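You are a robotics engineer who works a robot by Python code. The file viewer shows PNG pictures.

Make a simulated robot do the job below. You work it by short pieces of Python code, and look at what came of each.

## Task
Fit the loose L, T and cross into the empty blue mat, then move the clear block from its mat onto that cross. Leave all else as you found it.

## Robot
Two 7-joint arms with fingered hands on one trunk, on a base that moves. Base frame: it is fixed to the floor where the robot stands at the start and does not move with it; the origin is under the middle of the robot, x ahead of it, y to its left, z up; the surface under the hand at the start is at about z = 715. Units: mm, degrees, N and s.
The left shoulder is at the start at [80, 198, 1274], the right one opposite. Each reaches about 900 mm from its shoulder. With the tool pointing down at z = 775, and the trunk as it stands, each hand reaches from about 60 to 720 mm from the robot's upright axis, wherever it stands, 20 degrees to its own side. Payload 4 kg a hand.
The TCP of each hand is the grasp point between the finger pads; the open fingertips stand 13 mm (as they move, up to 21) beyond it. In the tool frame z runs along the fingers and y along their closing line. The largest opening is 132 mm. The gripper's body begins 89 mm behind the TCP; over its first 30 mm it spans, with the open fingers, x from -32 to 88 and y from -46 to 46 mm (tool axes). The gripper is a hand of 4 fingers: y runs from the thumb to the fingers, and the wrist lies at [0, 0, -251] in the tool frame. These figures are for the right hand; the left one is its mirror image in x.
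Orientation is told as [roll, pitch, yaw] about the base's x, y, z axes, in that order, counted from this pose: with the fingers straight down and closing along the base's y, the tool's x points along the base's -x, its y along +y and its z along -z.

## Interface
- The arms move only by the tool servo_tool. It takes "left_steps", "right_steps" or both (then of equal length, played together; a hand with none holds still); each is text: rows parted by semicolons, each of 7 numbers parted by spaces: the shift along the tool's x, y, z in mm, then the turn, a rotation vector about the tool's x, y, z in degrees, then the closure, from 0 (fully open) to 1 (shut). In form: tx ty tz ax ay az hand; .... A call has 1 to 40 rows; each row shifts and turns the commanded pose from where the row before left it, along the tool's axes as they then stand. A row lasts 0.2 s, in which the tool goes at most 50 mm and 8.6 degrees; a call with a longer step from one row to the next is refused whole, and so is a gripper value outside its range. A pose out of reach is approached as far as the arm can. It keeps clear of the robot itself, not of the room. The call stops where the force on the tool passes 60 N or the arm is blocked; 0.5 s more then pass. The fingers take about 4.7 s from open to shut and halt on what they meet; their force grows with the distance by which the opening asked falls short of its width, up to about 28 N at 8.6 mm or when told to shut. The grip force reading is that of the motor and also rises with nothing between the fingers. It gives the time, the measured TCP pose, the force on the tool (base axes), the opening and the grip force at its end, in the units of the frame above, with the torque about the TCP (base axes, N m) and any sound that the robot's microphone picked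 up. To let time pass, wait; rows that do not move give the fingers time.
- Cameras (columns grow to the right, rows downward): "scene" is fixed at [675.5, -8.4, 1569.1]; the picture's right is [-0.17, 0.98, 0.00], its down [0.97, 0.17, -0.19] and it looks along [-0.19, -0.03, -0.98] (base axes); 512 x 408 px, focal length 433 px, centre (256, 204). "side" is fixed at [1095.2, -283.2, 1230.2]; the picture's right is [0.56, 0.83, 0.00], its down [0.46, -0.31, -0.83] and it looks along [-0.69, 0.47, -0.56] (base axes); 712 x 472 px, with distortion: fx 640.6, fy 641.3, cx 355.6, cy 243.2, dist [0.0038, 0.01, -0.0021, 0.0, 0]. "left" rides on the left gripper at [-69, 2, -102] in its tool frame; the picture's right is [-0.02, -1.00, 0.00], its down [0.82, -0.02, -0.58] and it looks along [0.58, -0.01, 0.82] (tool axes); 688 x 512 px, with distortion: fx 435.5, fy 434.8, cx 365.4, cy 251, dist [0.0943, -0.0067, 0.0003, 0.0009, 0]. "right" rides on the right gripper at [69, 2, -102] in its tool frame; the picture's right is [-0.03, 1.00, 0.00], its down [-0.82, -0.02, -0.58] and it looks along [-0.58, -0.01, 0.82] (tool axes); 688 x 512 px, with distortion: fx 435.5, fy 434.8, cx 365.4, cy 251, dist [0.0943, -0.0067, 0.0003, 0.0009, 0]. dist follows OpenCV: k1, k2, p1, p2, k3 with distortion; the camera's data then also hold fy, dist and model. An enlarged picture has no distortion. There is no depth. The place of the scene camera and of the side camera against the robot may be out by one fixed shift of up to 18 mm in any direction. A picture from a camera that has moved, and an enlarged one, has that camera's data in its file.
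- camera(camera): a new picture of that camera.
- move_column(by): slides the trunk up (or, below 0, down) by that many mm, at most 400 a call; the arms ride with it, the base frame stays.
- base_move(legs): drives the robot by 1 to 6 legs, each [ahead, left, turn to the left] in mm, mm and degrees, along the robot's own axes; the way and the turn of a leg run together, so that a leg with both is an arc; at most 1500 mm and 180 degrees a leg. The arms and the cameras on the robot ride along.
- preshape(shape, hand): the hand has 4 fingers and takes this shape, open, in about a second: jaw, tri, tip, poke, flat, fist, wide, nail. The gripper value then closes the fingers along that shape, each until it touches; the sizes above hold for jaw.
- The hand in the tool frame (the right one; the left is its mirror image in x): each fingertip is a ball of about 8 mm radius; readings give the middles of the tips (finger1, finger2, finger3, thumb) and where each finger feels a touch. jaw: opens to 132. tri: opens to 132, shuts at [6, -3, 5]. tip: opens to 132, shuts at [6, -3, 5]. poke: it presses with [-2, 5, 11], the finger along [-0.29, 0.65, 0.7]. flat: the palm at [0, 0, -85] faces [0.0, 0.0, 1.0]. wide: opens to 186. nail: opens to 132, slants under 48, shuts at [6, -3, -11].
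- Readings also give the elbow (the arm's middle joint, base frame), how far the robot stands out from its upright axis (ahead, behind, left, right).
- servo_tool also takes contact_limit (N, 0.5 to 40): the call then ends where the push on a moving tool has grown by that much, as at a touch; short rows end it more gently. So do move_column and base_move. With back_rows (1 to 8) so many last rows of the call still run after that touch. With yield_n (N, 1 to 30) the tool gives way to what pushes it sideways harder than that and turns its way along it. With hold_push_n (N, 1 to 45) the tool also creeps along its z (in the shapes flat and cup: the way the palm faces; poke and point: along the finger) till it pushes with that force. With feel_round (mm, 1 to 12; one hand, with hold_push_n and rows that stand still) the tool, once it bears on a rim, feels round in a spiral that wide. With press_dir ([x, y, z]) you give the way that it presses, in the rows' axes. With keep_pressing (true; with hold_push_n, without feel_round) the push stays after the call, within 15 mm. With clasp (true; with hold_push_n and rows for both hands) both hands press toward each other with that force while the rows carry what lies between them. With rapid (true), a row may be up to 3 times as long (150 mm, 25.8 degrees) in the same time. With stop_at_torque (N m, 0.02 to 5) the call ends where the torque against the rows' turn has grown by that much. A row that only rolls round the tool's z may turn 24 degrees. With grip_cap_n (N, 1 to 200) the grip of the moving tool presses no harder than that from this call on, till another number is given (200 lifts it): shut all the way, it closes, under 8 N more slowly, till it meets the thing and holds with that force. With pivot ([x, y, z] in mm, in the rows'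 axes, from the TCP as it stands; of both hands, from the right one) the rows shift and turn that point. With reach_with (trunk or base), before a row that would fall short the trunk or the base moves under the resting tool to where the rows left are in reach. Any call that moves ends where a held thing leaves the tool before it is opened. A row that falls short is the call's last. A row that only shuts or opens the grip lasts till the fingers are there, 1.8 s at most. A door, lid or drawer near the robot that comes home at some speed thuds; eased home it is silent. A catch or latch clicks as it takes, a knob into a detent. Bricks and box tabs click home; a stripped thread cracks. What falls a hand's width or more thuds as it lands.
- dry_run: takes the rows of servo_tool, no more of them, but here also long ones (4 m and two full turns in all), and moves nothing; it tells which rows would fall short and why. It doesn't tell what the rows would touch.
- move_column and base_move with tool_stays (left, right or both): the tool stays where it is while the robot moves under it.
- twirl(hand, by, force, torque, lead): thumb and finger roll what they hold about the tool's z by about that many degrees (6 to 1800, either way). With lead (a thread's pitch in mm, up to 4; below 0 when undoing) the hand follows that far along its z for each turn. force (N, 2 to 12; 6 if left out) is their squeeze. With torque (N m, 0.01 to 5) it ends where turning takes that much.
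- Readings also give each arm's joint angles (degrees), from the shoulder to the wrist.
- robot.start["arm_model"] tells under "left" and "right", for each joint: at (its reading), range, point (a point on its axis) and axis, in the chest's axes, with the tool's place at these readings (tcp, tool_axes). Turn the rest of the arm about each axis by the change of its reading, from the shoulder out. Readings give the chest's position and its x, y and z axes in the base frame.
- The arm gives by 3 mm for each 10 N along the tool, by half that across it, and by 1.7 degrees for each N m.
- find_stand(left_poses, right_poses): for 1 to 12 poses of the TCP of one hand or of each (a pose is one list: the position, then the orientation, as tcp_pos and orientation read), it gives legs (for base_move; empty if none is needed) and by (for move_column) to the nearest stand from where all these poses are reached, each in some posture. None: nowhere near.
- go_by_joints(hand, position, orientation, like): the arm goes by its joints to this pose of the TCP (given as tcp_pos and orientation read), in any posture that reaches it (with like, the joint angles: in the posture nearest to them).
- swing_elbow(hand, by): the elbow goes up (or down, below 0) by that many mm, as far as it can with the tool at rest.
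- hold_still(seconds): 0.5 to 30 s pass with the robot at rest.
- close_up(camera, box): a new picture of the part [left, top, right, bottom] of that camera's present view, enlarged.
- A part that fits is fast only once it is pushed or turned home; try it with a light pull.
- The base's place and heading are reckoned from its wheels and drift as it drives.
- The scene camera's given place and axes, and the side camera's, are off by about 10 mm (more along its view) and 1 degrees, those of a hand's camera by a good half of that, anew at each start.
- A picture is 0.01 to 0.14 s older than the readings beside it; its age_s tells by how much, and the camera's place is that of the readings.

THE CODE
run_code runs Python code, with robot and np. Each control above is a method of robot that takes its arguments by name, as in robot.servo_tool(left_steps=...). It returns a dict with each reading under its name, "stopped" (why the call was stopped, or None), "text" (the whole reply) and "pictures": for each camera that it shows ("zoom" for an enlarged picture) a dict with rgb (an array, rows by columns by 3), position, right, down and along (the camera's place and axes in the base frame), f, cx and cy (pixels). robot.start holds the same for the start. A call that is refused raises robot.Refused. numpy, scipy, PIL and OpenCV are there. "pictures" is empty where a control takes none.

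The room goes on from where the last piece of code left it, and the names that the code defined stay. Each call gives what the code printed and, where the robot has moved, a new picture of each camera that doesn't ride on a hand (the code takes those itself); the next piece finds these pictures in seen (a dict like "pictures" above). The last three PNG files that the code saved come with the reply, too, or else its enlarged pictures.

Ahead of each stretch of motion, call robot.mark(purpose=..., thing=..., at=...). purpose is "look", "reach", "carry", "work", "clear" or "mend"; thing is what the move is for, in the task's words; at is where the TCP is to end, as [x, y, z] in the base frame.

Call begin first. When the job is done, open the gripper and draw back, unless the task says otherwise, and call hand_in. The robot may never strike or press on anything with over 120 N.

Request:
begin()

```text
The code runs in /workdir/runs/start0.
t: 0.0
left_tcp_pos: [299.8, 108.8, 919.2]
left_orientation: [-0.1, 0.0, 0.1]
left_ft_force: [0.0, 0.7, 0.9]
left_wrist_torque: [-0.02, 0.01, 0.02]
left_finger_gap: 132.1
left_gripper_force: 0.2
left_shape: jaw
left_fingertips: [[-17.3, 74.0, 5.3], [17.6, 74.6, 5.3], [17.6, -74.8, 5.6], [-18.1, -73.7, 4.7]]
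left_joint angles: [-22.2, -66.4, 90.0, 92.8, 111.4, 157.8, -136.3]
left_elbow: [29.0, 218.3, 1068.1]
right_tcp_pos: [362.7, -137.4, 892.9]
right_orientation: [0.0, 0.0, -0.1]
right_ft_force: [0.0, 0.3, 0.2]
right_wrist_torque: [0.03, 0.0, 0.0]
right_finger_gap: 131.8
right_gripper_force: 0.0
right_shape: jaw
right_fingertips: [[18.2, 74.1, 5.6], [-17.7, 73.2, 5.5], [-18.2, -73.7, 4.1], [17.2, -74.0, 5.5]]
right_joint angles: [-12.1, -44.7, 77.4, 85.4, 105.9, 163.9, 28.0]
right_elbow: [84.1, -197.4, 1031.4]
trunk travel left (down, up): [-684.0, 156.0]
robot x, y, heading: [1.4, 1.1, -0.1]
stands out: [423.0, 275.0, 327.0, 286.0]
chest position: [0.8, -0.4, 1274.2]
chest axes: [[1.0, 0.0, -0.0007], [0.0, 1.0, 0.0], [0.0007, 0.0, 1.0]]
at 0 s; pictures: scene, side
```

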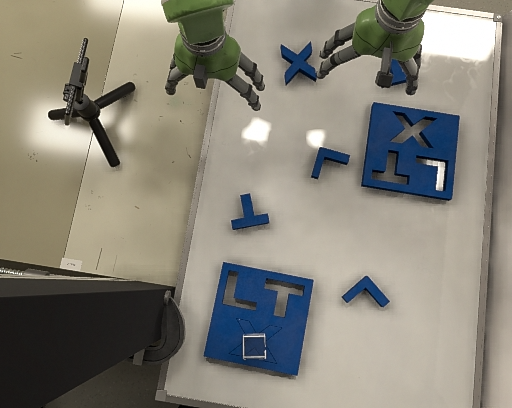

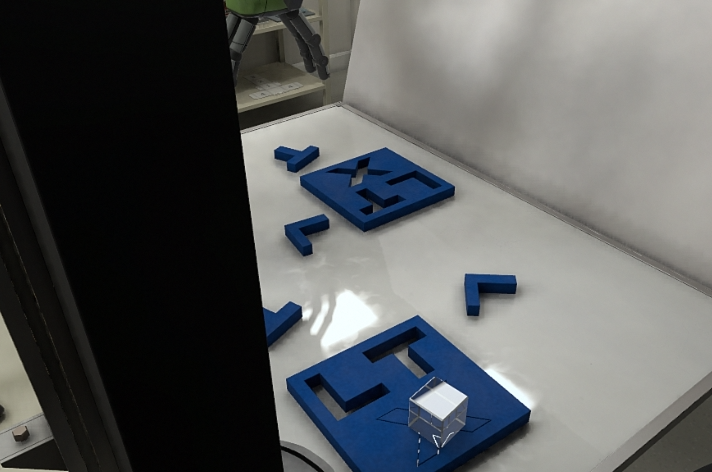

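```python
from PIL import Image
import cv2, json
print(robot.start.keys())
for k,v in robot.start['pictures'].items():
    print(k,{a:b for a,b in v.items() if a!='rgb'})
def save(p,name,scale=1):
    im=Image.fromarray(p['rgb'] if isinstance(p,dict) else p)
    if scale!=1: im=im.resize((int(im.width*scale),int(im.height*scale)),Image.LANCZOS)
    im.save(name)
r=robot.close_up(camera='scene',box=[270,20,480,220]); z1=r['pictures']['zoom']; print({a:b for a,b in z1.items() if a!='rgb'},z1['rgb'].shape)
save(z1,'z1.png')
r=robot.close_up(camera='scene',box=[190,180,410,390]); z2=r['pictures']['zoom']; save(z2,'z2.png')
r=robot.camera(camera='left'); l0=r['pictures']['left']; save(l0,'l0.png'); print({a:b for a,b in l0.items() if a!='rgb'})
print(robot.start['arm_model'])
```

```text
dict_keys(['stopped', 'text', 't', 'left_tcp_pos', 'left_orientation', 'left_ft_force', 'left_wrist_torque', 'left_finger_gap', 'left_gripper_force', 'left_shape', 'left_fingertips', 'left_joint angles', 'left_elbow', 'right_tcp_pos', 'right_orientation', 'right_ft_force', 'right_wrist_torque', 'right_finger_gap', 'right_gripper_force', 'right_shape', 'right_fingertips', 'right_joint angles', 'right_elbow', 'trunk travel left (down, up)', 'robot x, y, heading', 'stands out', 'chest position', 'chest axes', 'pictures', 'arm_model'])
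scene {'position': array([ 675.5,   -8.4, 1569.1]), 'right': array([-0.175 ,  0.9846,  0.    ]), 'down': array([ 0.9668,  0.1718, -0.1891]), 'along': array([-0.1862, -0.0331, -0.982 ]), 'f': 433.0, 'cx': 256.0, 'cy': 204.0, 'age_s': 0.032}
right {'position': array([ 294.8, -135.5,  995.2]), 'right': array([2.740e-02, 9.997e-01, 5.000e-04]), 'down': array([ 0.8146, -0.0227,  0.5796]), 'along': array([ 0.5793, -0.0155, -0.8149]), 'f': 435.5, 'cx': 365.4, 'cy': 251.0, 'fy': 434.8, 'dist': array([ 0.0943, -0.0067,  0.0003,  0.0009,  0.    ]), 'model': 'radial', 'age_s': 0.031}
left {'position': array([ 366.8,  111.2, 1021.7]), 'right': array([ 0.0245, -0.9996,  0.0011]), 'down': array([-0.8158, -0.0195,  0.578 ]), 'along': array([-0.5778, -0.0151, -0.8161]), 'f': 435.5, 'cx': 365.4, 'cy': 251.0, 'fy': 434.8, 'dist': array([ 0.0943, -0.0067,  0.0003,  0.0009,  0.    ]), 'model': 'radial', 'age_s': 0.052}
side {'position': array([1095.2, -283.2, 1230.2]), 'right': array([0.5629, 0.8266, 0.    ]), 'down': array([ 0.4616, -0.3144, -0.8295]), 'along': array([-0.6856,  0.4669, -0.5585]), 'f': 640.6, 'cx': 355.6, 'cy': 243.2, 'fy': 641.3, 'dist': array([ 0.0038,  0.01  , -0.0021,  0.    ,  0.    ]), 'model': 'radial', 'age_s': 0.036}
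{'position': array([ 675.5,   -8.4, 1569.1]), 'right': array([-0.175 ,  0.9846,  0.    ]), 'down': array([ 0.9668,  0.1718, -0.1891]), 'along': array([-0.1862, -0.0331, -0.982 ]), 'f': 883.3, 'cx': 13.2, 'cy': 375.4, 'age_s': 0.032} (408, 512, 3)
{'position': array([ 366.8,  111.2, 1021.7]), 'right': array([ 0.0245, -0.9996,  0.0011]), 'down': array([-0.8158, -0.0195,  0.578 ]), 'along': array([-0.5778, -0.0151, -0.8161]), 'f': 435.5, 'cx': 365.4, 'cy': 251.0, 'fy': 434.8, 'dist': array([ 0.0943, -0.0067,  0.0003,  0.0009,  0.    ]), 'model': 'radial', 'age_s': 0.052}
{'left': {'at': [-22.19, -66.4, 90.0, 92.82, 111.44, 157.83, -136.33], 'range': [[-107.0, 107.0], [-66.0, 124.0], [-26.0, 95.0], [2.0, 147.0], [-164.0, 164.0], [-164.0, 164.0], [-172.0, 172.0]], 'point': [[79.1, 197.5, 100.2], [79.2, 197.5, 0.2], [-63.3, 255.6, -67.1], [29.6, 217.8, -206.6], [125.4, 178.7, -195.3], [297.4, 108.5, -102.9], [297.5, 108.4, -172.9]], 'axis': [[-0.0007, 0.0, 1.0], [-0.3777, -0.9259, -0.0003], [-0.3777, -0.9259, -0.0003], [-0.3777, -0.9259, -0.0003], [-0.8289, 0.3383, -0.4455], [-0.6276, 0.5977, 0.4989], [-0.0011, 0.001, 1.0]], 'slides': [False, False, False, False, False, False, False], 'tcp': [297.7, 108.2, -354.2], 'tool_axes': [[-1.0, -0.0011, -0.0011], [-0.0011, 1.0, -0.001], [0.0011, -0.001, -1.0]]}, 'right': {'at': [-12.1, -44.72, 77.44, 85.39, 105.86, 163.87, 27.97], 'range': [[-107.0, 107.0], [-66.0, 124.0], [-26.0, 95.0], [2.0, 147.0], [-164.0, 164.0], [-164.0, 164.0], [-172.0, 172.0]], 'point': [[79.1, -197.6, 100.2], [79.2, -197.6, 0.2], [-36.3, -222.3, -119.2], [82.2, -196.9, -241.0], [183.0, -175.3, -226.7], [361.8, -137.0, -128.8], [362.0, -136.9, -198.8]], 'axis': [[0.0007, 0.0, -1.0], [0.2097, -0.9778, 0.0001], [0.2097, -0.9778, 0.0001], [0.2097, -0.9778, 0.0001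], [0.8622, 0.1849, 0.4717], [0.7658, 0.4062, -0.4986], [0.0016, 0.0009, -1.0]], 'slides': [False, False, False, False, False, False, False], 'tcp': [362.3, -136.7, -380.2], 'tool_axes': [[-1.0, 0.0004, -0.0016], [0.0004, 1.0, 0.0009], [0.0016, 0.0009, -1.0]]}}
at 0 s; pictures: z1.png, z2.png, l0.png
```

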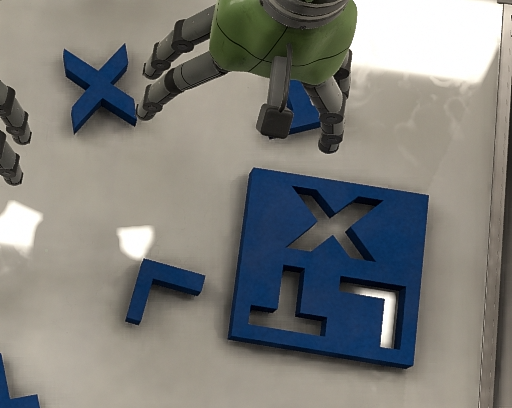

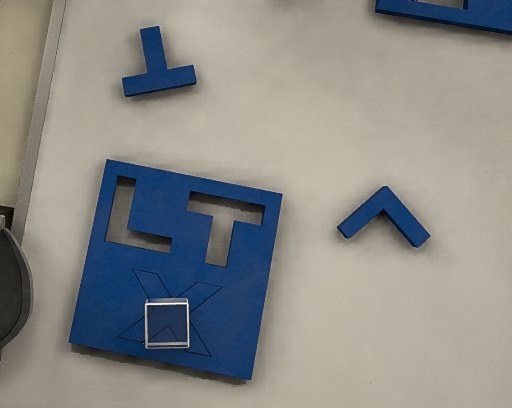

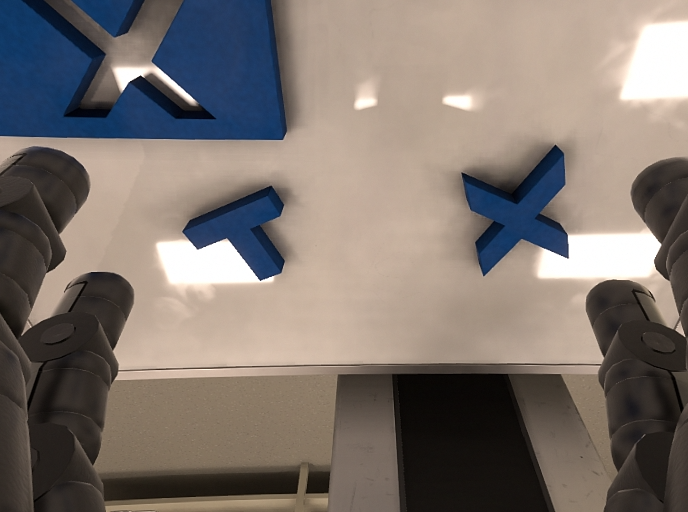

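```python
r=robot.camera(camera='right'); r0=r['pictures']['right']; save(r0,'r0.png')
r=robot.close_up(camera='side',box=[260,120,480,266]); s1=r['pictures']['zoom']; save(s1,'s1.png')
r=robot.close_up(camera='side',box=[250,260,560,472]); s2=r['pictures']['zoom']; save(s2,'s2.png')
```

```text
at 0 s; pictures: r0.png, s1.png, s2.png
```

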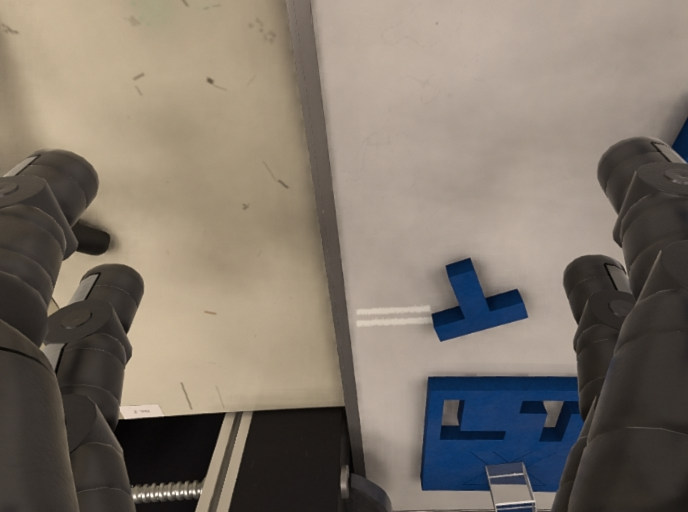

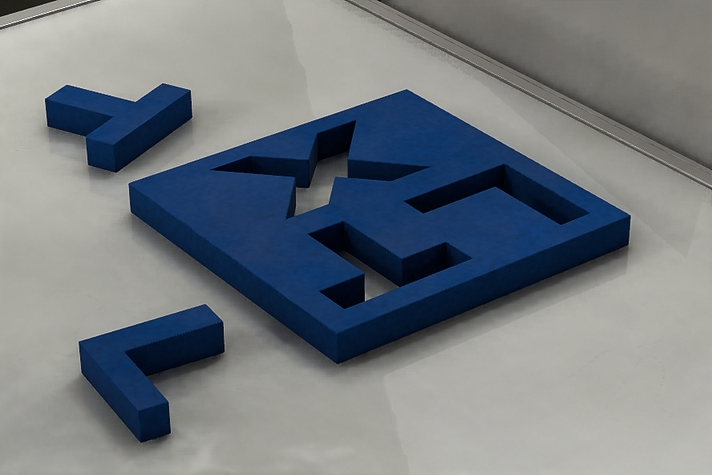

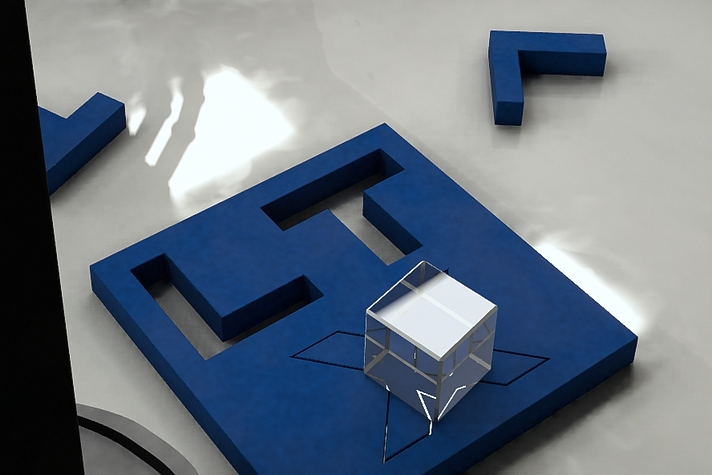

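```python
def zoom(cam,cx,cy,w=None,z=6):
    W,H={'scene':(512,408),'side':(712,472),'left':(688,512),'right':(688,512)}[cam]
    w=W/z; h=H/z
    l=min(max(cx-w/2,0),W-w); t=min(max(cy-h/2,0),H-h)
    r=robot.close_up(camera=cam,box=[int(round(l)),int(round(t)),int(round(l+w)),int(round(t+h))])
    return r['pictures']['zoom']
Z={}
Z['X']=zoom('scene',298,64); Z['L1']=zoom('scene',330,162); Z['T2']=zoom('scene',250,212); Z['L2']=zoom('scene',366,291)
Z['hX']=zoom('scene',413,129); Z['hT']=zoom('scene',392,168); Z['hL']=zoom('scene',430,175); Z['blk']=zoom('scene',254,342)
def mosaic(ps,name,cols=2):
    ims=[p['rgb'] if isinstance(p,dict) else p for p in ps]
    h=max(i.shape[0] for i in ims); w=max(i.shape[1] for i in ims)
    rows=(len(ims)+cols-1)//cols
    M=np.zeros((rows*h,cols*w,3),np.uint8)
    for k,i in enumerate(ims): M[(k//cols)*h:(k//cols)*h+i.shape[0],(k%cols)*w:(k%cols)*w+i.shape[1]]=i
    Image.fromarray(M).save(name)
mosaic([Z[k] for k in ['X','L1','T2','L2']],'m1.png')
mosaic([Z[k] for k in ['hX','hT','hL','blk']],'m2.png')
for k in Z: print(k,Z[k]['f'],Z[k]['cx'],Z[k]['cy'],Z[k]['rgb'].shape)
```

```text
X 2577.8 6.0 1037.5 (408, 512, 3)
L1 2577.8 -184.6 454.0 (408, 512, 3)
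T2 2577.8 291.7 156.4 (408, 512, 3)
L2 2577.8 -398.9 -314.0 (408, 512, 3)
hX 2577.8 -678.7 650.5 (408, 512, 3)
hT 2577.8 -553.7 418.3 (408, 512, 3)
hL 2577.8 -779.9 376.7 (408, 512, 3)
blk 2577.8 267.9 -617.6 (408, 512, 3)
at 0 s; pictures: m1.png, m2.png
```

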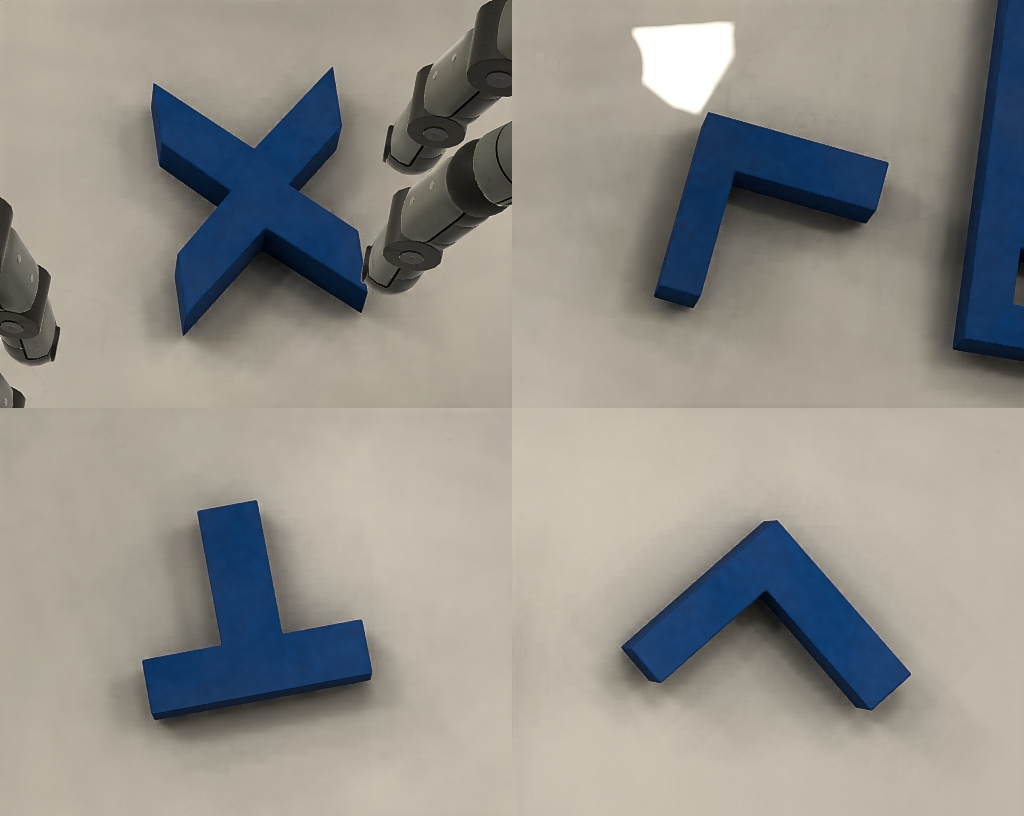

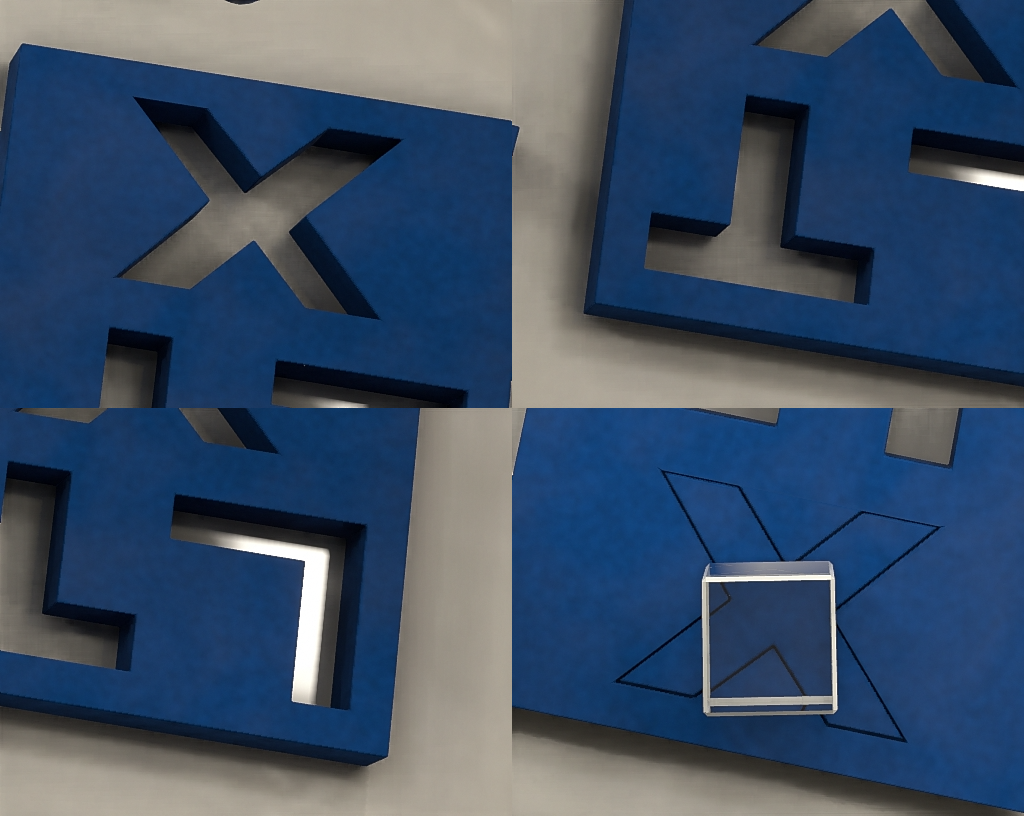

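```python
from scipy.spatial.transform import Rotation as Rot
from scipy.optimize import least_squares
np.set_printoptions(precision=2,suppress=True,linewidth=160)
def camR(p):
    R=np.array([p['right'],p['down'],p['along']],float).T
    u,_,vt=np.linalg.svd(R); return u@vt
def Kd(p):
    K=np.array([[p['f'],0,p['cx']],[0,p.get('fy',p['f']),p['cy']],[0,0,1.]])
    d=np.array(p.get('dist',np.zeros(5)),float); return K,d
def rays(p,uv,pose=None):
    K,d=Kd(p); R,t=pose if pose is not None else (camR(p),np.array(p['position'],float))
    n=cv2.undistortPoints(np.array(uv,float).reshape(-1,1,2),K,d).reshape(-1,2)
    return t,np.c_[n,np.ones(len(n))]@R.T
def bp(p,uv,z,pose=None):
    t,D=rays(p,uv,pose); return t+D*((z-t[2])/D[:,2])[:,None]
def proj(p,P,pose=None):
    K,d=Kd(p); R,t=pose if pose is not None else (camR(p),np.array(p['position'],float))
    Q=(np.array(P,float).reshape(-1,3)-t)@R
    x=Q[:,0]/Q[:,2]; y=Q[:,1]/Q[:,2]; r2=x*x+y*y
    k=1+d[0]*r2+d[1]*r2**2+d[4]*r2**3
    xd=x*k+2*d[2]*x*y+d[3]*(r2+2*x*x); yd=y*k+d[2]*(r2+2*y*y)+2*d[3]*x*y
    return np.c_[K[0,0]*xd+K[0,2],K[1,1]*yd+K[1,2]]
C={}
C['X']=np.array([(153,84),(255,149),(332,67),(342,125),(288,183),(358,230),(367,287),(264,229),(184,314),(177,256),(230,191),(159,143)])
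C['L1']=np.array([(709,113),(888,163),(876,210),(735,171),(699,295),(660,283)])-[512,0]
C['T2']=np.array([(198,511),(257,500),(283,633),(361,620),(371,668),(152,708),(142,660),(220,646)])-[0,408]
C['L2']=np.array([(776,520),(911,674),(873,705),(767,589),(664,680),(636,648)])-[512,408]
C['hX']=np.array([(133,96),(207,108),(261,178),(328,128),(403,139),(307,216),(380,319),(305,307),(255,240),(189,289),(114,277),(209,201)])
C['hT']=np.array([(746,95),(809,105),(795,235),(874,248),(869,305),(644,268),(651,212),(730,225)])-[512,0]
C['hL']=np.array([(175,494),(367,524),(350,710),(291,701),(305,561),(170,539)])-[0,408]
W={}
for k in C:
    P=bp(Z[k],C[k],735); W[k]=P
    E=np.roll(P,-1,0)-P
    print(k,'mean',P.mean(0),'\n len',np.linalg.norm(E,axis=1),'\n ang',np.degrees(np.arctan2(E[:,1],E[:,0])))
Z['bL']=zoom('scene',240,290); Z['bT']=zoom('scene',284,297)
Z['lT1']=zoom('left',235,230,z=4); Z['lX']=zoom('left',516,210,z=3.4); Z['lhX']=zoom('left',150,75,z=2.2); Z['rT2']=zoom('right',478,300,z=4)
mosaic([Z['bL'],Z['bT']],'m1.png'); mosaic([Z['lT1'],Z['lX'],Z['lhX'],Z['rT2']],'m2.png')
```

```text
X mean [201.97  -2.12 735.  ] 
 len [43.7  42.31 22.72 29.67 30.1  21.72 41.77 42.9  21.96 31.16 30.87 22.92] 
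 ang [  64.93  148.76   17.66  -31.16   63.52   16.91 -111.62  -31.51 -164.27  152.61 -116.57 -165.24]
L1 mean [408.2   92.06 735.  ] 
 len [62.34 17.08 48.85 45.03 13.55 61.97] 
 ang [ 83.68  -5.9  -96.11  -7.09 -97.66 173.18]
T2 mean [537.46 -47.5  735.  ] 
 len [19.86 45.45 25.96 16.23 72.68 16.19 25.91 45.83] 
 ang [ 110.88   21.03  109.66   21.41  -69.48 -157.68  110.38 -160.48]
L2 mean [652.9  199.23 735.  ] 
 len [62.68 15.75 47.88 44.08 13.01 61.13] 
 ang [  50.09  -42.66 -128.49  -40.13 -129.35  140.92]
hX mean [310.22 250.74 735.  ] 
 len [25.53 30.43 30.24 25.71 44.6  42.74 25.39 28.29 29.3  25.51 43.48 44.79] 
 ang [  90.2    43.58  136.84   91.14  -41.42   41.09  -89.53 -137.23  -43.41  -89.53  138.71 -138.05]
hT mean [400.64 216.87 735.  ] 
 len [21.35 45.91 26.47 19.76 75.21 19.59 26.57 46.05] 
 ang [  90.58    0.67   90.33    1.42  -89.62 -179.66   90.34 -179.89]
hL mean [389.46 299.46 735.  ] 
 len [64.65 64.95 19.55 48.82 45.36 15.97] 
 ang [  90.73    0.31  -88.92 -179.91  -89.63 -179.95]
at 0 s; pictures: m1.png, m2.png
```

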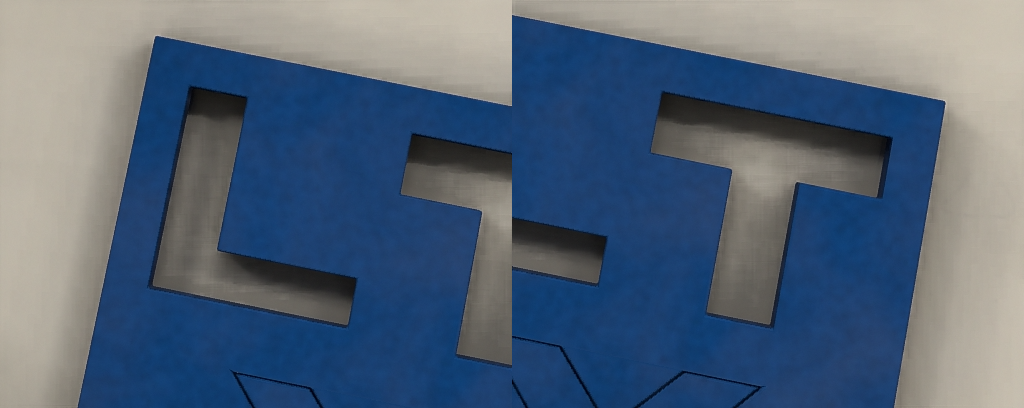

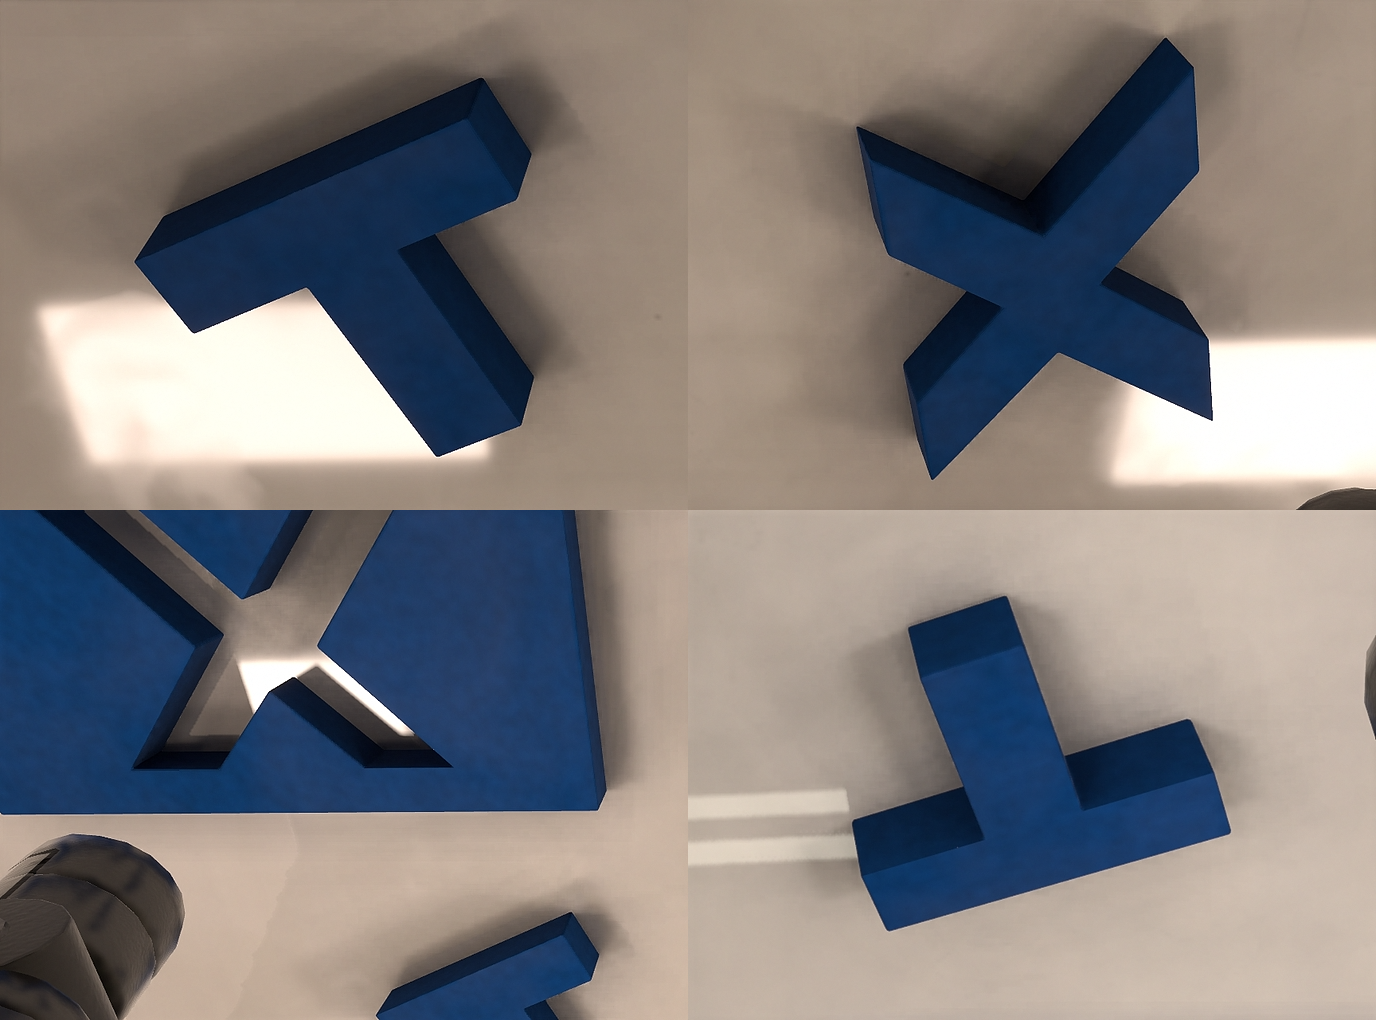

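```python
Z['sHand']=zoom('side',285,45,z=5); Z['cR']=zoom('scene',215,70,z=4); Z['cL']=zoom('scene',372,55,z=4); Z['sblk']=zoom('side',438,415,z=5)
mosaic([Z['sHand'],Z['sblk'],Z['cR'],Z['cL']],'m1.png')
Z['sT1']=zoom('side',297,160); Z['sL1']=zoom('side',307,233); Z['sL2']=zoom('side',490,293); Z['sA']=zoom('side',378,189,z=4.2)
mosaic([Z['sT1'],Z['sL1'],Z['sL2'],Z['sA']],'m2.png')
Z['cA']=zoom('scene',411,151,z=3.7); Z['cB']=zoom('scene',259,320,z=3.3); Z['sB']=zoom('side',409,390,z=2.8); Z['rB']=zoom('right',510,440,z=3.5)
mosaic([Z['cA'],Z['cB'],Z['sB'],Z['rB']],'m3.png')
print(bp(Z['blk'],[(258,230)],770))
```

```text
[[776.81   6.61 770.  ]]
at 0 s; pictures: m1.png, m2.png, m3.png
```

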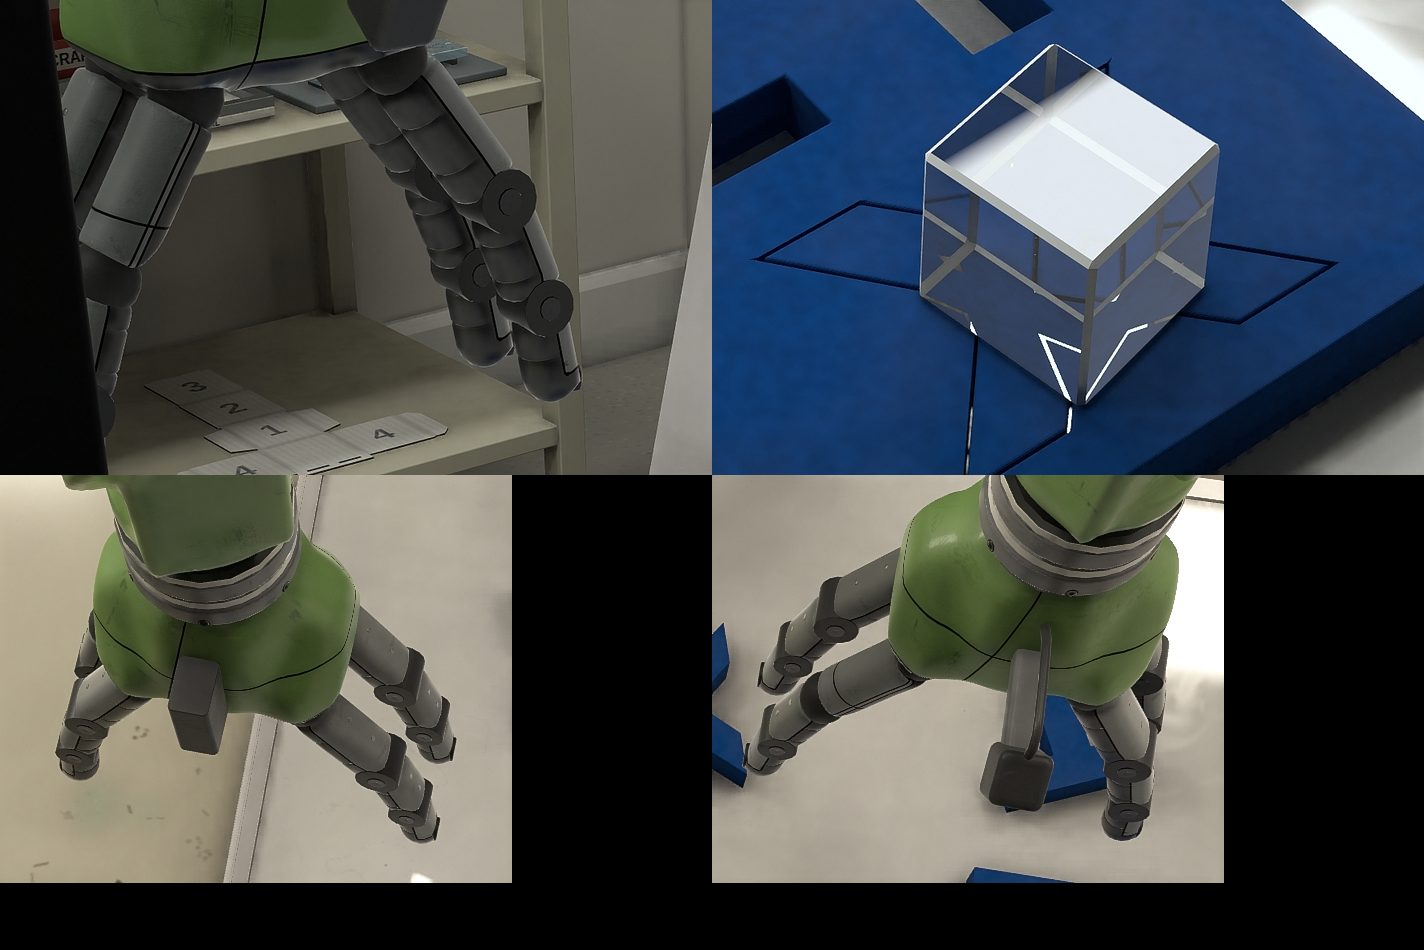

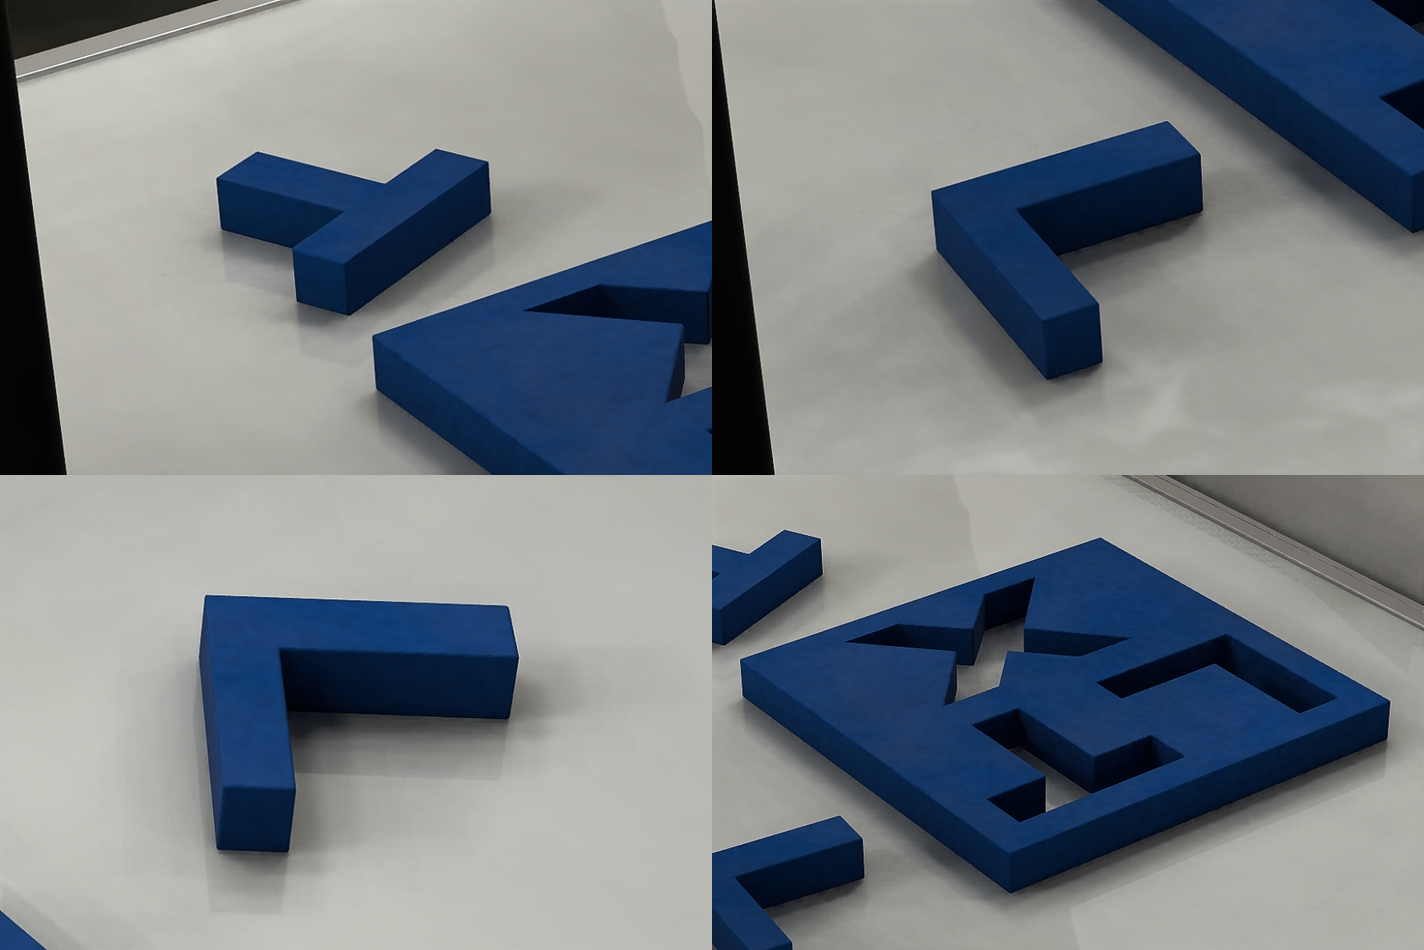

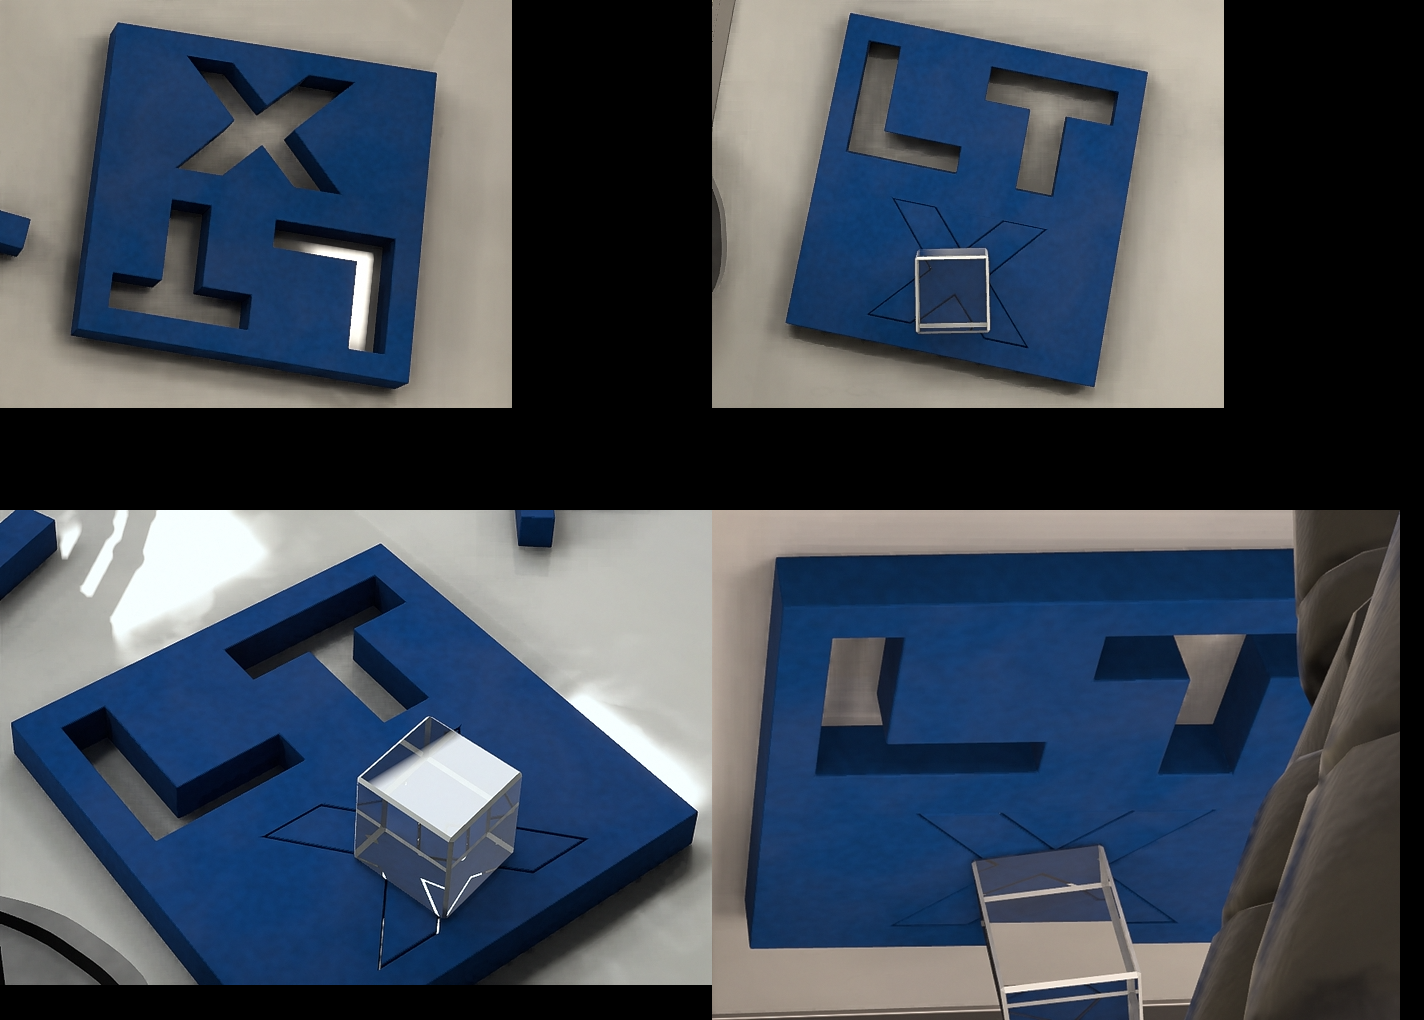

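```python
OBS=[] # (pic, obj, idx, level, uv)
def add(pic,obj,pts,off=(0,0),lev=1):
    it=pts.items() if isinstance(pts,dict) else enumerate(pts)
    for i,uv in it: OBS.append((pic,obj,i,lev,np.array(uv,float)-off))
for k in C: add(k,k,C[k])
add('cA','A',[(118,22),(437,73),(408,382),(78,330)]); add('cA','A',{3:(71,335),2:(396,389)},lev=0)
o=(712,475)
add('sA','A',[(741,659),(1101,538),(1390,701),(1010,852)],o); add('sA','A',{0:(743,697),2:(1388,740),3:(1011,893)},o,0)
add('sA','hX',[(846,642),(898,624),(973,629),(986,595),(1034,577),(1024,627),(1132,638),(1083,656),(1009,651),(998,687),(945,706),(954,651)],o)
add('sA','hT',[(972,724),(1018,707),(1095,756),(1148,735),(1181,756),(1020,823),(987,798),(1045,776)],o)
add('sA','hL',[(1097,682),(1227,633),(1338,698),(1300,713),(1216,664),(1122,698)],o)
o=(0,510)
add('lhX','A',{0:(598,810)},o); add('lhX','A',{0:(606,790)},o,0)
add('lhX','hX',{0:(453,767),1:(364,767),2:(271,690),3:(221,768),4:(132,769),5:(195,647),8:(242,599),11:(318,646)},o)
add('lT1','T1',[(521,425),(438,457),(308,287),(194,333),(135,262),(468,117),(517,199),(399,250)]); add('lT1','T1',{0:(534,377),4:(164,216),5:(483,77),6:(532,154)},lev=0)
add('sT1','T1',[(217,178),(257,152),(386,183),(436,149),(489,161),(346,263),(293,250),(344,212)]); add('sT1','T1',{0:(221,230),4:(491,213),5:(349,315),6:(297,301)},lev=0)
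o=(712,0)
add('sL1','L1',[(932,191),(1168,121),(1201,152),(1017,208),(1099,304),(1043,320)],o); add('sL1','L1',{0:(936,249),2:(1203,211),4:(1102,362),5:(1047,379)},o,0)
o=(0,475)
add('sL2','L2',[(205,595),(509,606),(518,656),(280,648),(295,788),(223,787)],o); add('sL2','L2',{2:(509,718),4:(289,852),5:(218,850)},o,0)
o=(688,0)
add('lX','X',{0:(1213,420),1:(1059,352),2:(932,479),4:(1001,307),5:(889,254),6:(870,163),7:(1043,234),8:(1194,68),9:(1199,170),10:(1101,284),11:(1208,338)},o); add('lX','X',{6:(857,126),8:(1166,38),3:(904,364),11:(1182,300)},o,0)
o=(688,510)
add('rT2','T2',[(924,678),(1028,645),(1083,810),(1213,771),(1231,832),(889,931),(862,874),(984,839)],o); add('rT2','T2',{0:(908,628),1:(1006,596),3:(1191,719),6:(852,821)},o,0)
add('cB','B',[(850,13),(1148,72),(1094,387),(786,322)],(712,0))
o=(0,510)
add('sB','B',[(12,722),(381,543),(697,811)],o); add('sB','B',{0:(14,755),2:(693,843)},o,0)
add('sB','bL',[(305,760),(157,840),(62,728),(106,707),(177,786),(280,734)],o)
add('sB','bT',[(428,698),(386,722),(313,652),(251,680),(225,650),(377,575),(406,601),(354,629)],o)
o=(712,510)
add('rB','B',{0:(778,606),3:(751,948)},o); add('rB','B',{0:(777,557)},o,0)
add('rB','bL',[(1039,771),(816,775),(832,638),(905,637),(888,744),(1046,742)],o)
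add('bL','bL',[(348,327),(148,287),(190,86),(247,97),(218,250),(357,278)])
add('bT','bT',[(773,327),(706,314),(731,169),(650,153),(662,92),(892,137),(882,198),(799,182)],(512,0))
def whichcam(p):
    if 'cam' in p: return p['cam']
    d={k:np.linalg.norm(v['position']-p['position']) for k,v in robot.start['pictures'].items()}
    return min(d,key=d.get)
for k in Z: Z[k]['cam']=whichcam(Z[k])
print({k:(Z[k]['cam'],Z[k]['rgb'].shape[:2]) for k in Z})
CAMS=['scene','side','left','right']
def cpose(p,dc):
    R=camR(p); d=dc[p['cam']]
    return R@Rot.from_rotvec(np.radians(d[3:6])).as_matrix(), np.array(p['position'],float)+R@d[:3]
keys=sorted({(o[1],o[2]) for o in OBS}); ki={k:i for i,k in enumerate(keys)}
P0=np.zeros((len(keys),2))
for pic,ob,i,lev,uv in OBS[::-1]: P0[ki[(ob,i)]]=bp(Z[pic],[uv],715+18*lev)[0,:2]
from collections import defaultdict
byp=defaultdict(list)
for o in OBS: byp[o[0]].append(o)
def unpack(x): return {c:x[6*i:6*i+6] for i,c in enumerate(CAMS)},x[24],x[25],x[26:].reshape(-1,2)
def res(x):
    dc,z0,h,P=unpack(x); out=[]
    for pic,os_ in byp.items():
        Q=np.array([[*P[ki[(o[1],o[2])]],z0+h*o[3]] for o in os_])
        out.append((proj(Z[pic],Q,cpose(Z[pic],dc))-np.array([o[4] for o in os_])).ravel()/1.0)
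    for c in CAMS:
        s=(12,0.7) if c in('scene','side') else (3.5,0.4)
        out.append(dc[c][:3]/s[0]); out.append(dc[c][3:]/s[1])
    out.append([(z0-715)/5])
    return np.concatenate(out)
x0=np.r_[np.zeros(24),715,18,P0.ravel()]
sol=least_squares(res,x0,loss='soft_l1',f_scale=2)
dc,z0,h,P=unpack(sol.x)
print(dc,z0,h,np.sqrt(np.mean(sol.fun**2)),np.abs(sol.fun).max())
POLY={}
for ob in sorted({k[0] for k in keys}):
    Q=np.array([P[ki[k]] for k in keys if k[0]==ob]); POLY[ob]=Q; E=np.roll(Q,-1,0)-Q
    print(ob,'mean',Q.mean(0),'\n len',np.linalg.norm(E,axis=1),'\n ang',np.degrees(np.arctan2(E[:,1],E[:,0])))
```

```text
{'X': ('scene', (408, 512)), 'L1': ('scene', (408, 512)), 'T2': ('scene', (408, 512)), 'L2': ('scene', (408, 512)), 'hX': ('scene', (408, 512)), 'hT': ('scene', (408, 512)), 'hL': ('scene', (408, 512)), 'blk': ('scene', (408, 512)), 'bL': ('scene', (408, 512)), 'bT': ('scene', (408, 512)), 'lT1': ('left', (510, 688)), 'lX': ('left', (510, 688)), 'lhX': ('left', (510, 688)), 'rT2': ('right', (510, 688)), 'sHand': ('side', (475, 712)), 'cR': ('scene', (408, 512)), 'cL': ('scene', (408, 512)), 'sblk': ('side', (475, 712)), 'sT1': ('side', (475, 712)), 'sL1': ('side', (475, 712)), 'sL2': ('side', (475, 712)), 'sA': ('side', (475, 712)), 'cA': ('scene', (408, 512)), 'cB': ('scene', (408, 512)), 'sB': ('side', (475, 712)), 'rB': ('right', (510, 688))}
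{'scene': array([  4.66,  -2.01, -18.36,  -0.43,  -0.45,  -0.95]), 'side': array([-1.63, -4.29, -1.99, -0.2 , -0.46,  0.78]), 'left': array([ 2.65, -3.21,  4.38,  0.77, -0.48,  0.32]), 'right': array([ 2.26,  1.36, -2.39,  0.13,  0.22, -0.16])} 715.9242079907192 16.836918755697127 0.8136480629242755 4.831185912472222
A mean [349.15 254.72] 
 len [179.96 179.61 179.82 179.78] 
 ang [  91.27    1.36  -88.67 -178.6 ]
B mean [737.13  11.12] 
 len [180.56 180.01 180.03 179.77] 
 ang [  90.02   -0.03  -90.05 -179.86]
L1 mean [408.26  91.59] 
 len [63.97 17.37 49.7  46.28 14.01 63.54] 
 ang [ 84.54  -4.63 -95.15  -6.08 -96.98 174.56]
L2 mean [656.46 205.68] 
 len [64.38 16.91 49.62 45.86 14.28 63.87] 
 ang [  51.06  -39.53 -128.24  -39.26 -126.92  141.13]
T1 mean [180.34 200.5 ] 
 len [20.12 46.32 26.72 18.47 74.62 18.37 26.57 46.1 ] 
 ang [ 115.46   25.91  114.93   25.9   -64.58 -155.45  116.57 -155.05]
T2 mean [542.75 -48.63] 
 len [20.53 46.47 26.89 17.61 74.47 17.82 26.7  46.62] 
 ang [ 111.77   21.68  111.29   21.74  -68.22 -157.2   111.52 -159.16]
X mean [200.19  -8.28] 
 len [44.18 43.2  23.02 29.99 30.13 22.94 42.85 44.06 23.14 31.3  30.84 23.5 ] 
 ang [  65.59  148.76   17.61  -28.59   64.27   18.03 -112.27  -30.63 -162.92  153.23 -116.4  -162.46]
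bL mean [699.35 -36.16] 
 len [65.83 65.63 19.52 49.65 45.93 15.5 ] 
 ang [ -89.87 -179.82   89.97    0.45   89.61    0.74]
bT mean [688.63  48.03] 
 len [21.61 46.41 27.54 19.82 76.54 19.63 27.37 46.52] 
 ang [ -89.17 -179.59  -90.98  178.57   90.06   -0.02  -89.35   -0.24]
hL mean [385.67 302.9 ] 
 len [65.92 66.09 19.76 49.59 46.31 16.12] 
 ang [  91.7     1.33  -87.89 -178.7   -88.95 -179.13]
hT mean [398.32 218.79] 
 len [21.72 46.85 26.47 19.98 76.3  20.17 26.75 46.89] 
 ang [  91.55    2.     91.9     2.36  -88.18 -178.95   91.46 -179.11]
hX mean [305.94 251.58] 
 len [25.87 30.46 30.6  26.06 45.12 43.8  25.53 29.17 29.75 25.67 44.33 45.14] 
 ang [  91.16   44.88  136.97   92.03  -40.64   42.24  -88.25 -135.69  -42.67  -88.4   140.26 -136.7 ]
at 0 s; pictures: none, as the robot has not moved
```

```python
R0=np.diag([-1.,1,-1])
def Rof(o): return Rot.from_euler('xyz',o,degrees=True).as_matrix()@R0
def Oof(R): return Rot.from_matrix(R@R0.T).as_euler('xyz',degrees=True)
def tri(obs):
    A=np.zeros((3,3)); b=np.zeros(3)
    for p,uv in obs:
        t,D=rays(p,[uv],cpose(p,dc)); d=D[0]/np.linalg.norm(D[0]); M=np.eye(3)-np.outer(d,d); A+=M; b+=M@t
    X=np.linalg.solve(A,b); return X,[float(np.linalg.norm(proj(p,X,cpose(p,dc))[0]-uv)) for p,uv in obs]
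# cube top corners
for a,b in [((708-512,581-408),(932-712,153)),((830-512,579-408),(1054-712,45)),((833-512,711-408),(1213-712,144)),((709-512,713-408),(1092-712,260))]:
    print(tri([(Z['blk'],a),(Z['sblk'],b)]))
l0['cam']='left'
print('table edge',bp(l0,[(150,378),(400,374),(590,373)],716,cpose(l0,dc)))
for o in ([0,0,9],[0,0,99],[0,0,189],[0,-25,9],[0,25,189]):
    r=robot.find_stand(left_poses=[[782,10,760]+o]); print(o,r['text'])
def rows_to(p0,R0_,poses):
    rows=[]; p=np.array(p0,float); R=R0_
    for p1,R1,g in poses:
        t=R.T@(np.array(p1)-p); w=Rot.from_matrix(R.T@R1).as_rotvec(degrees=True)
        rows.append(' '.join('%.3f'%v for v in [*t,*w])+' %.4f'%g); p=np.array(p1,float); R=R1
    return '; '.join(rows)
st=robot.start
for seq in ([([420,110,780],84.5),([420,110,740],84.5),([420,110,780],84.5),([400,320,780],1.3),([400,320,750],1.3)],):
    r=robot.dry_run(left_steps=rows_to(st['left_tcp_pos'],Rof(st['left_orientation']),[(p,Rof([0,0,y]),0.7) for p,y in seq])); print(r)
```

```text
(array([773.17, -10.76, 772.89]), [0.6592754770502629, 1.0440890906404947])
(array([765.42,  25.58, 773.38]), [0.4228228761035673, 0.6434263148682421])
(array([802.59,  33.48, 773.82]), [1.3369211560503504, 2.0785361505048883])
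(array([810.41,  -3.07, 773.49]), [1.4068555322664138, 2.2790758105217717])
table edge [[   0.15  322.28  716.  ]
 [   7.14   68.31  716.  ]
 [  16.27 -119.83  716.  ]]
[0, 0, 9] legs: None
by: None
[0, 0, 99] legs: None
by: None
[0, 0, 189] legs: None
by: None
[0, -25, 9] legs: [[0.0, -75.0, 0.0], [0.0, 0.0, -15.0]]
by: -300.0
[0, 25, 189] legs: [[0.0, -75.0, 0.0], [0.0, 0.0, -15.0]]
by: -300.0
{'stopped': None, 'text': 'every row is in reach\nleft fingertips at the last pose, as now bent (base frame): [[415.0, 394.0, 746.0], [379.0, 393.0, 746.0], [382.0, 245.0, 746.0], [418.0, 246.0, 746.0]]', 'every row is in reach': '', 'left fingertips at the last pose, as now bent (base frame)': [[415.0, 394.0, 746.0], [379.0, 393.0, 746.0], [382.0, 245.0, 746.0], [418.0, 246.0, 746.0]], 'pictures': {}}
at 0 s; pictures: scene, side
```

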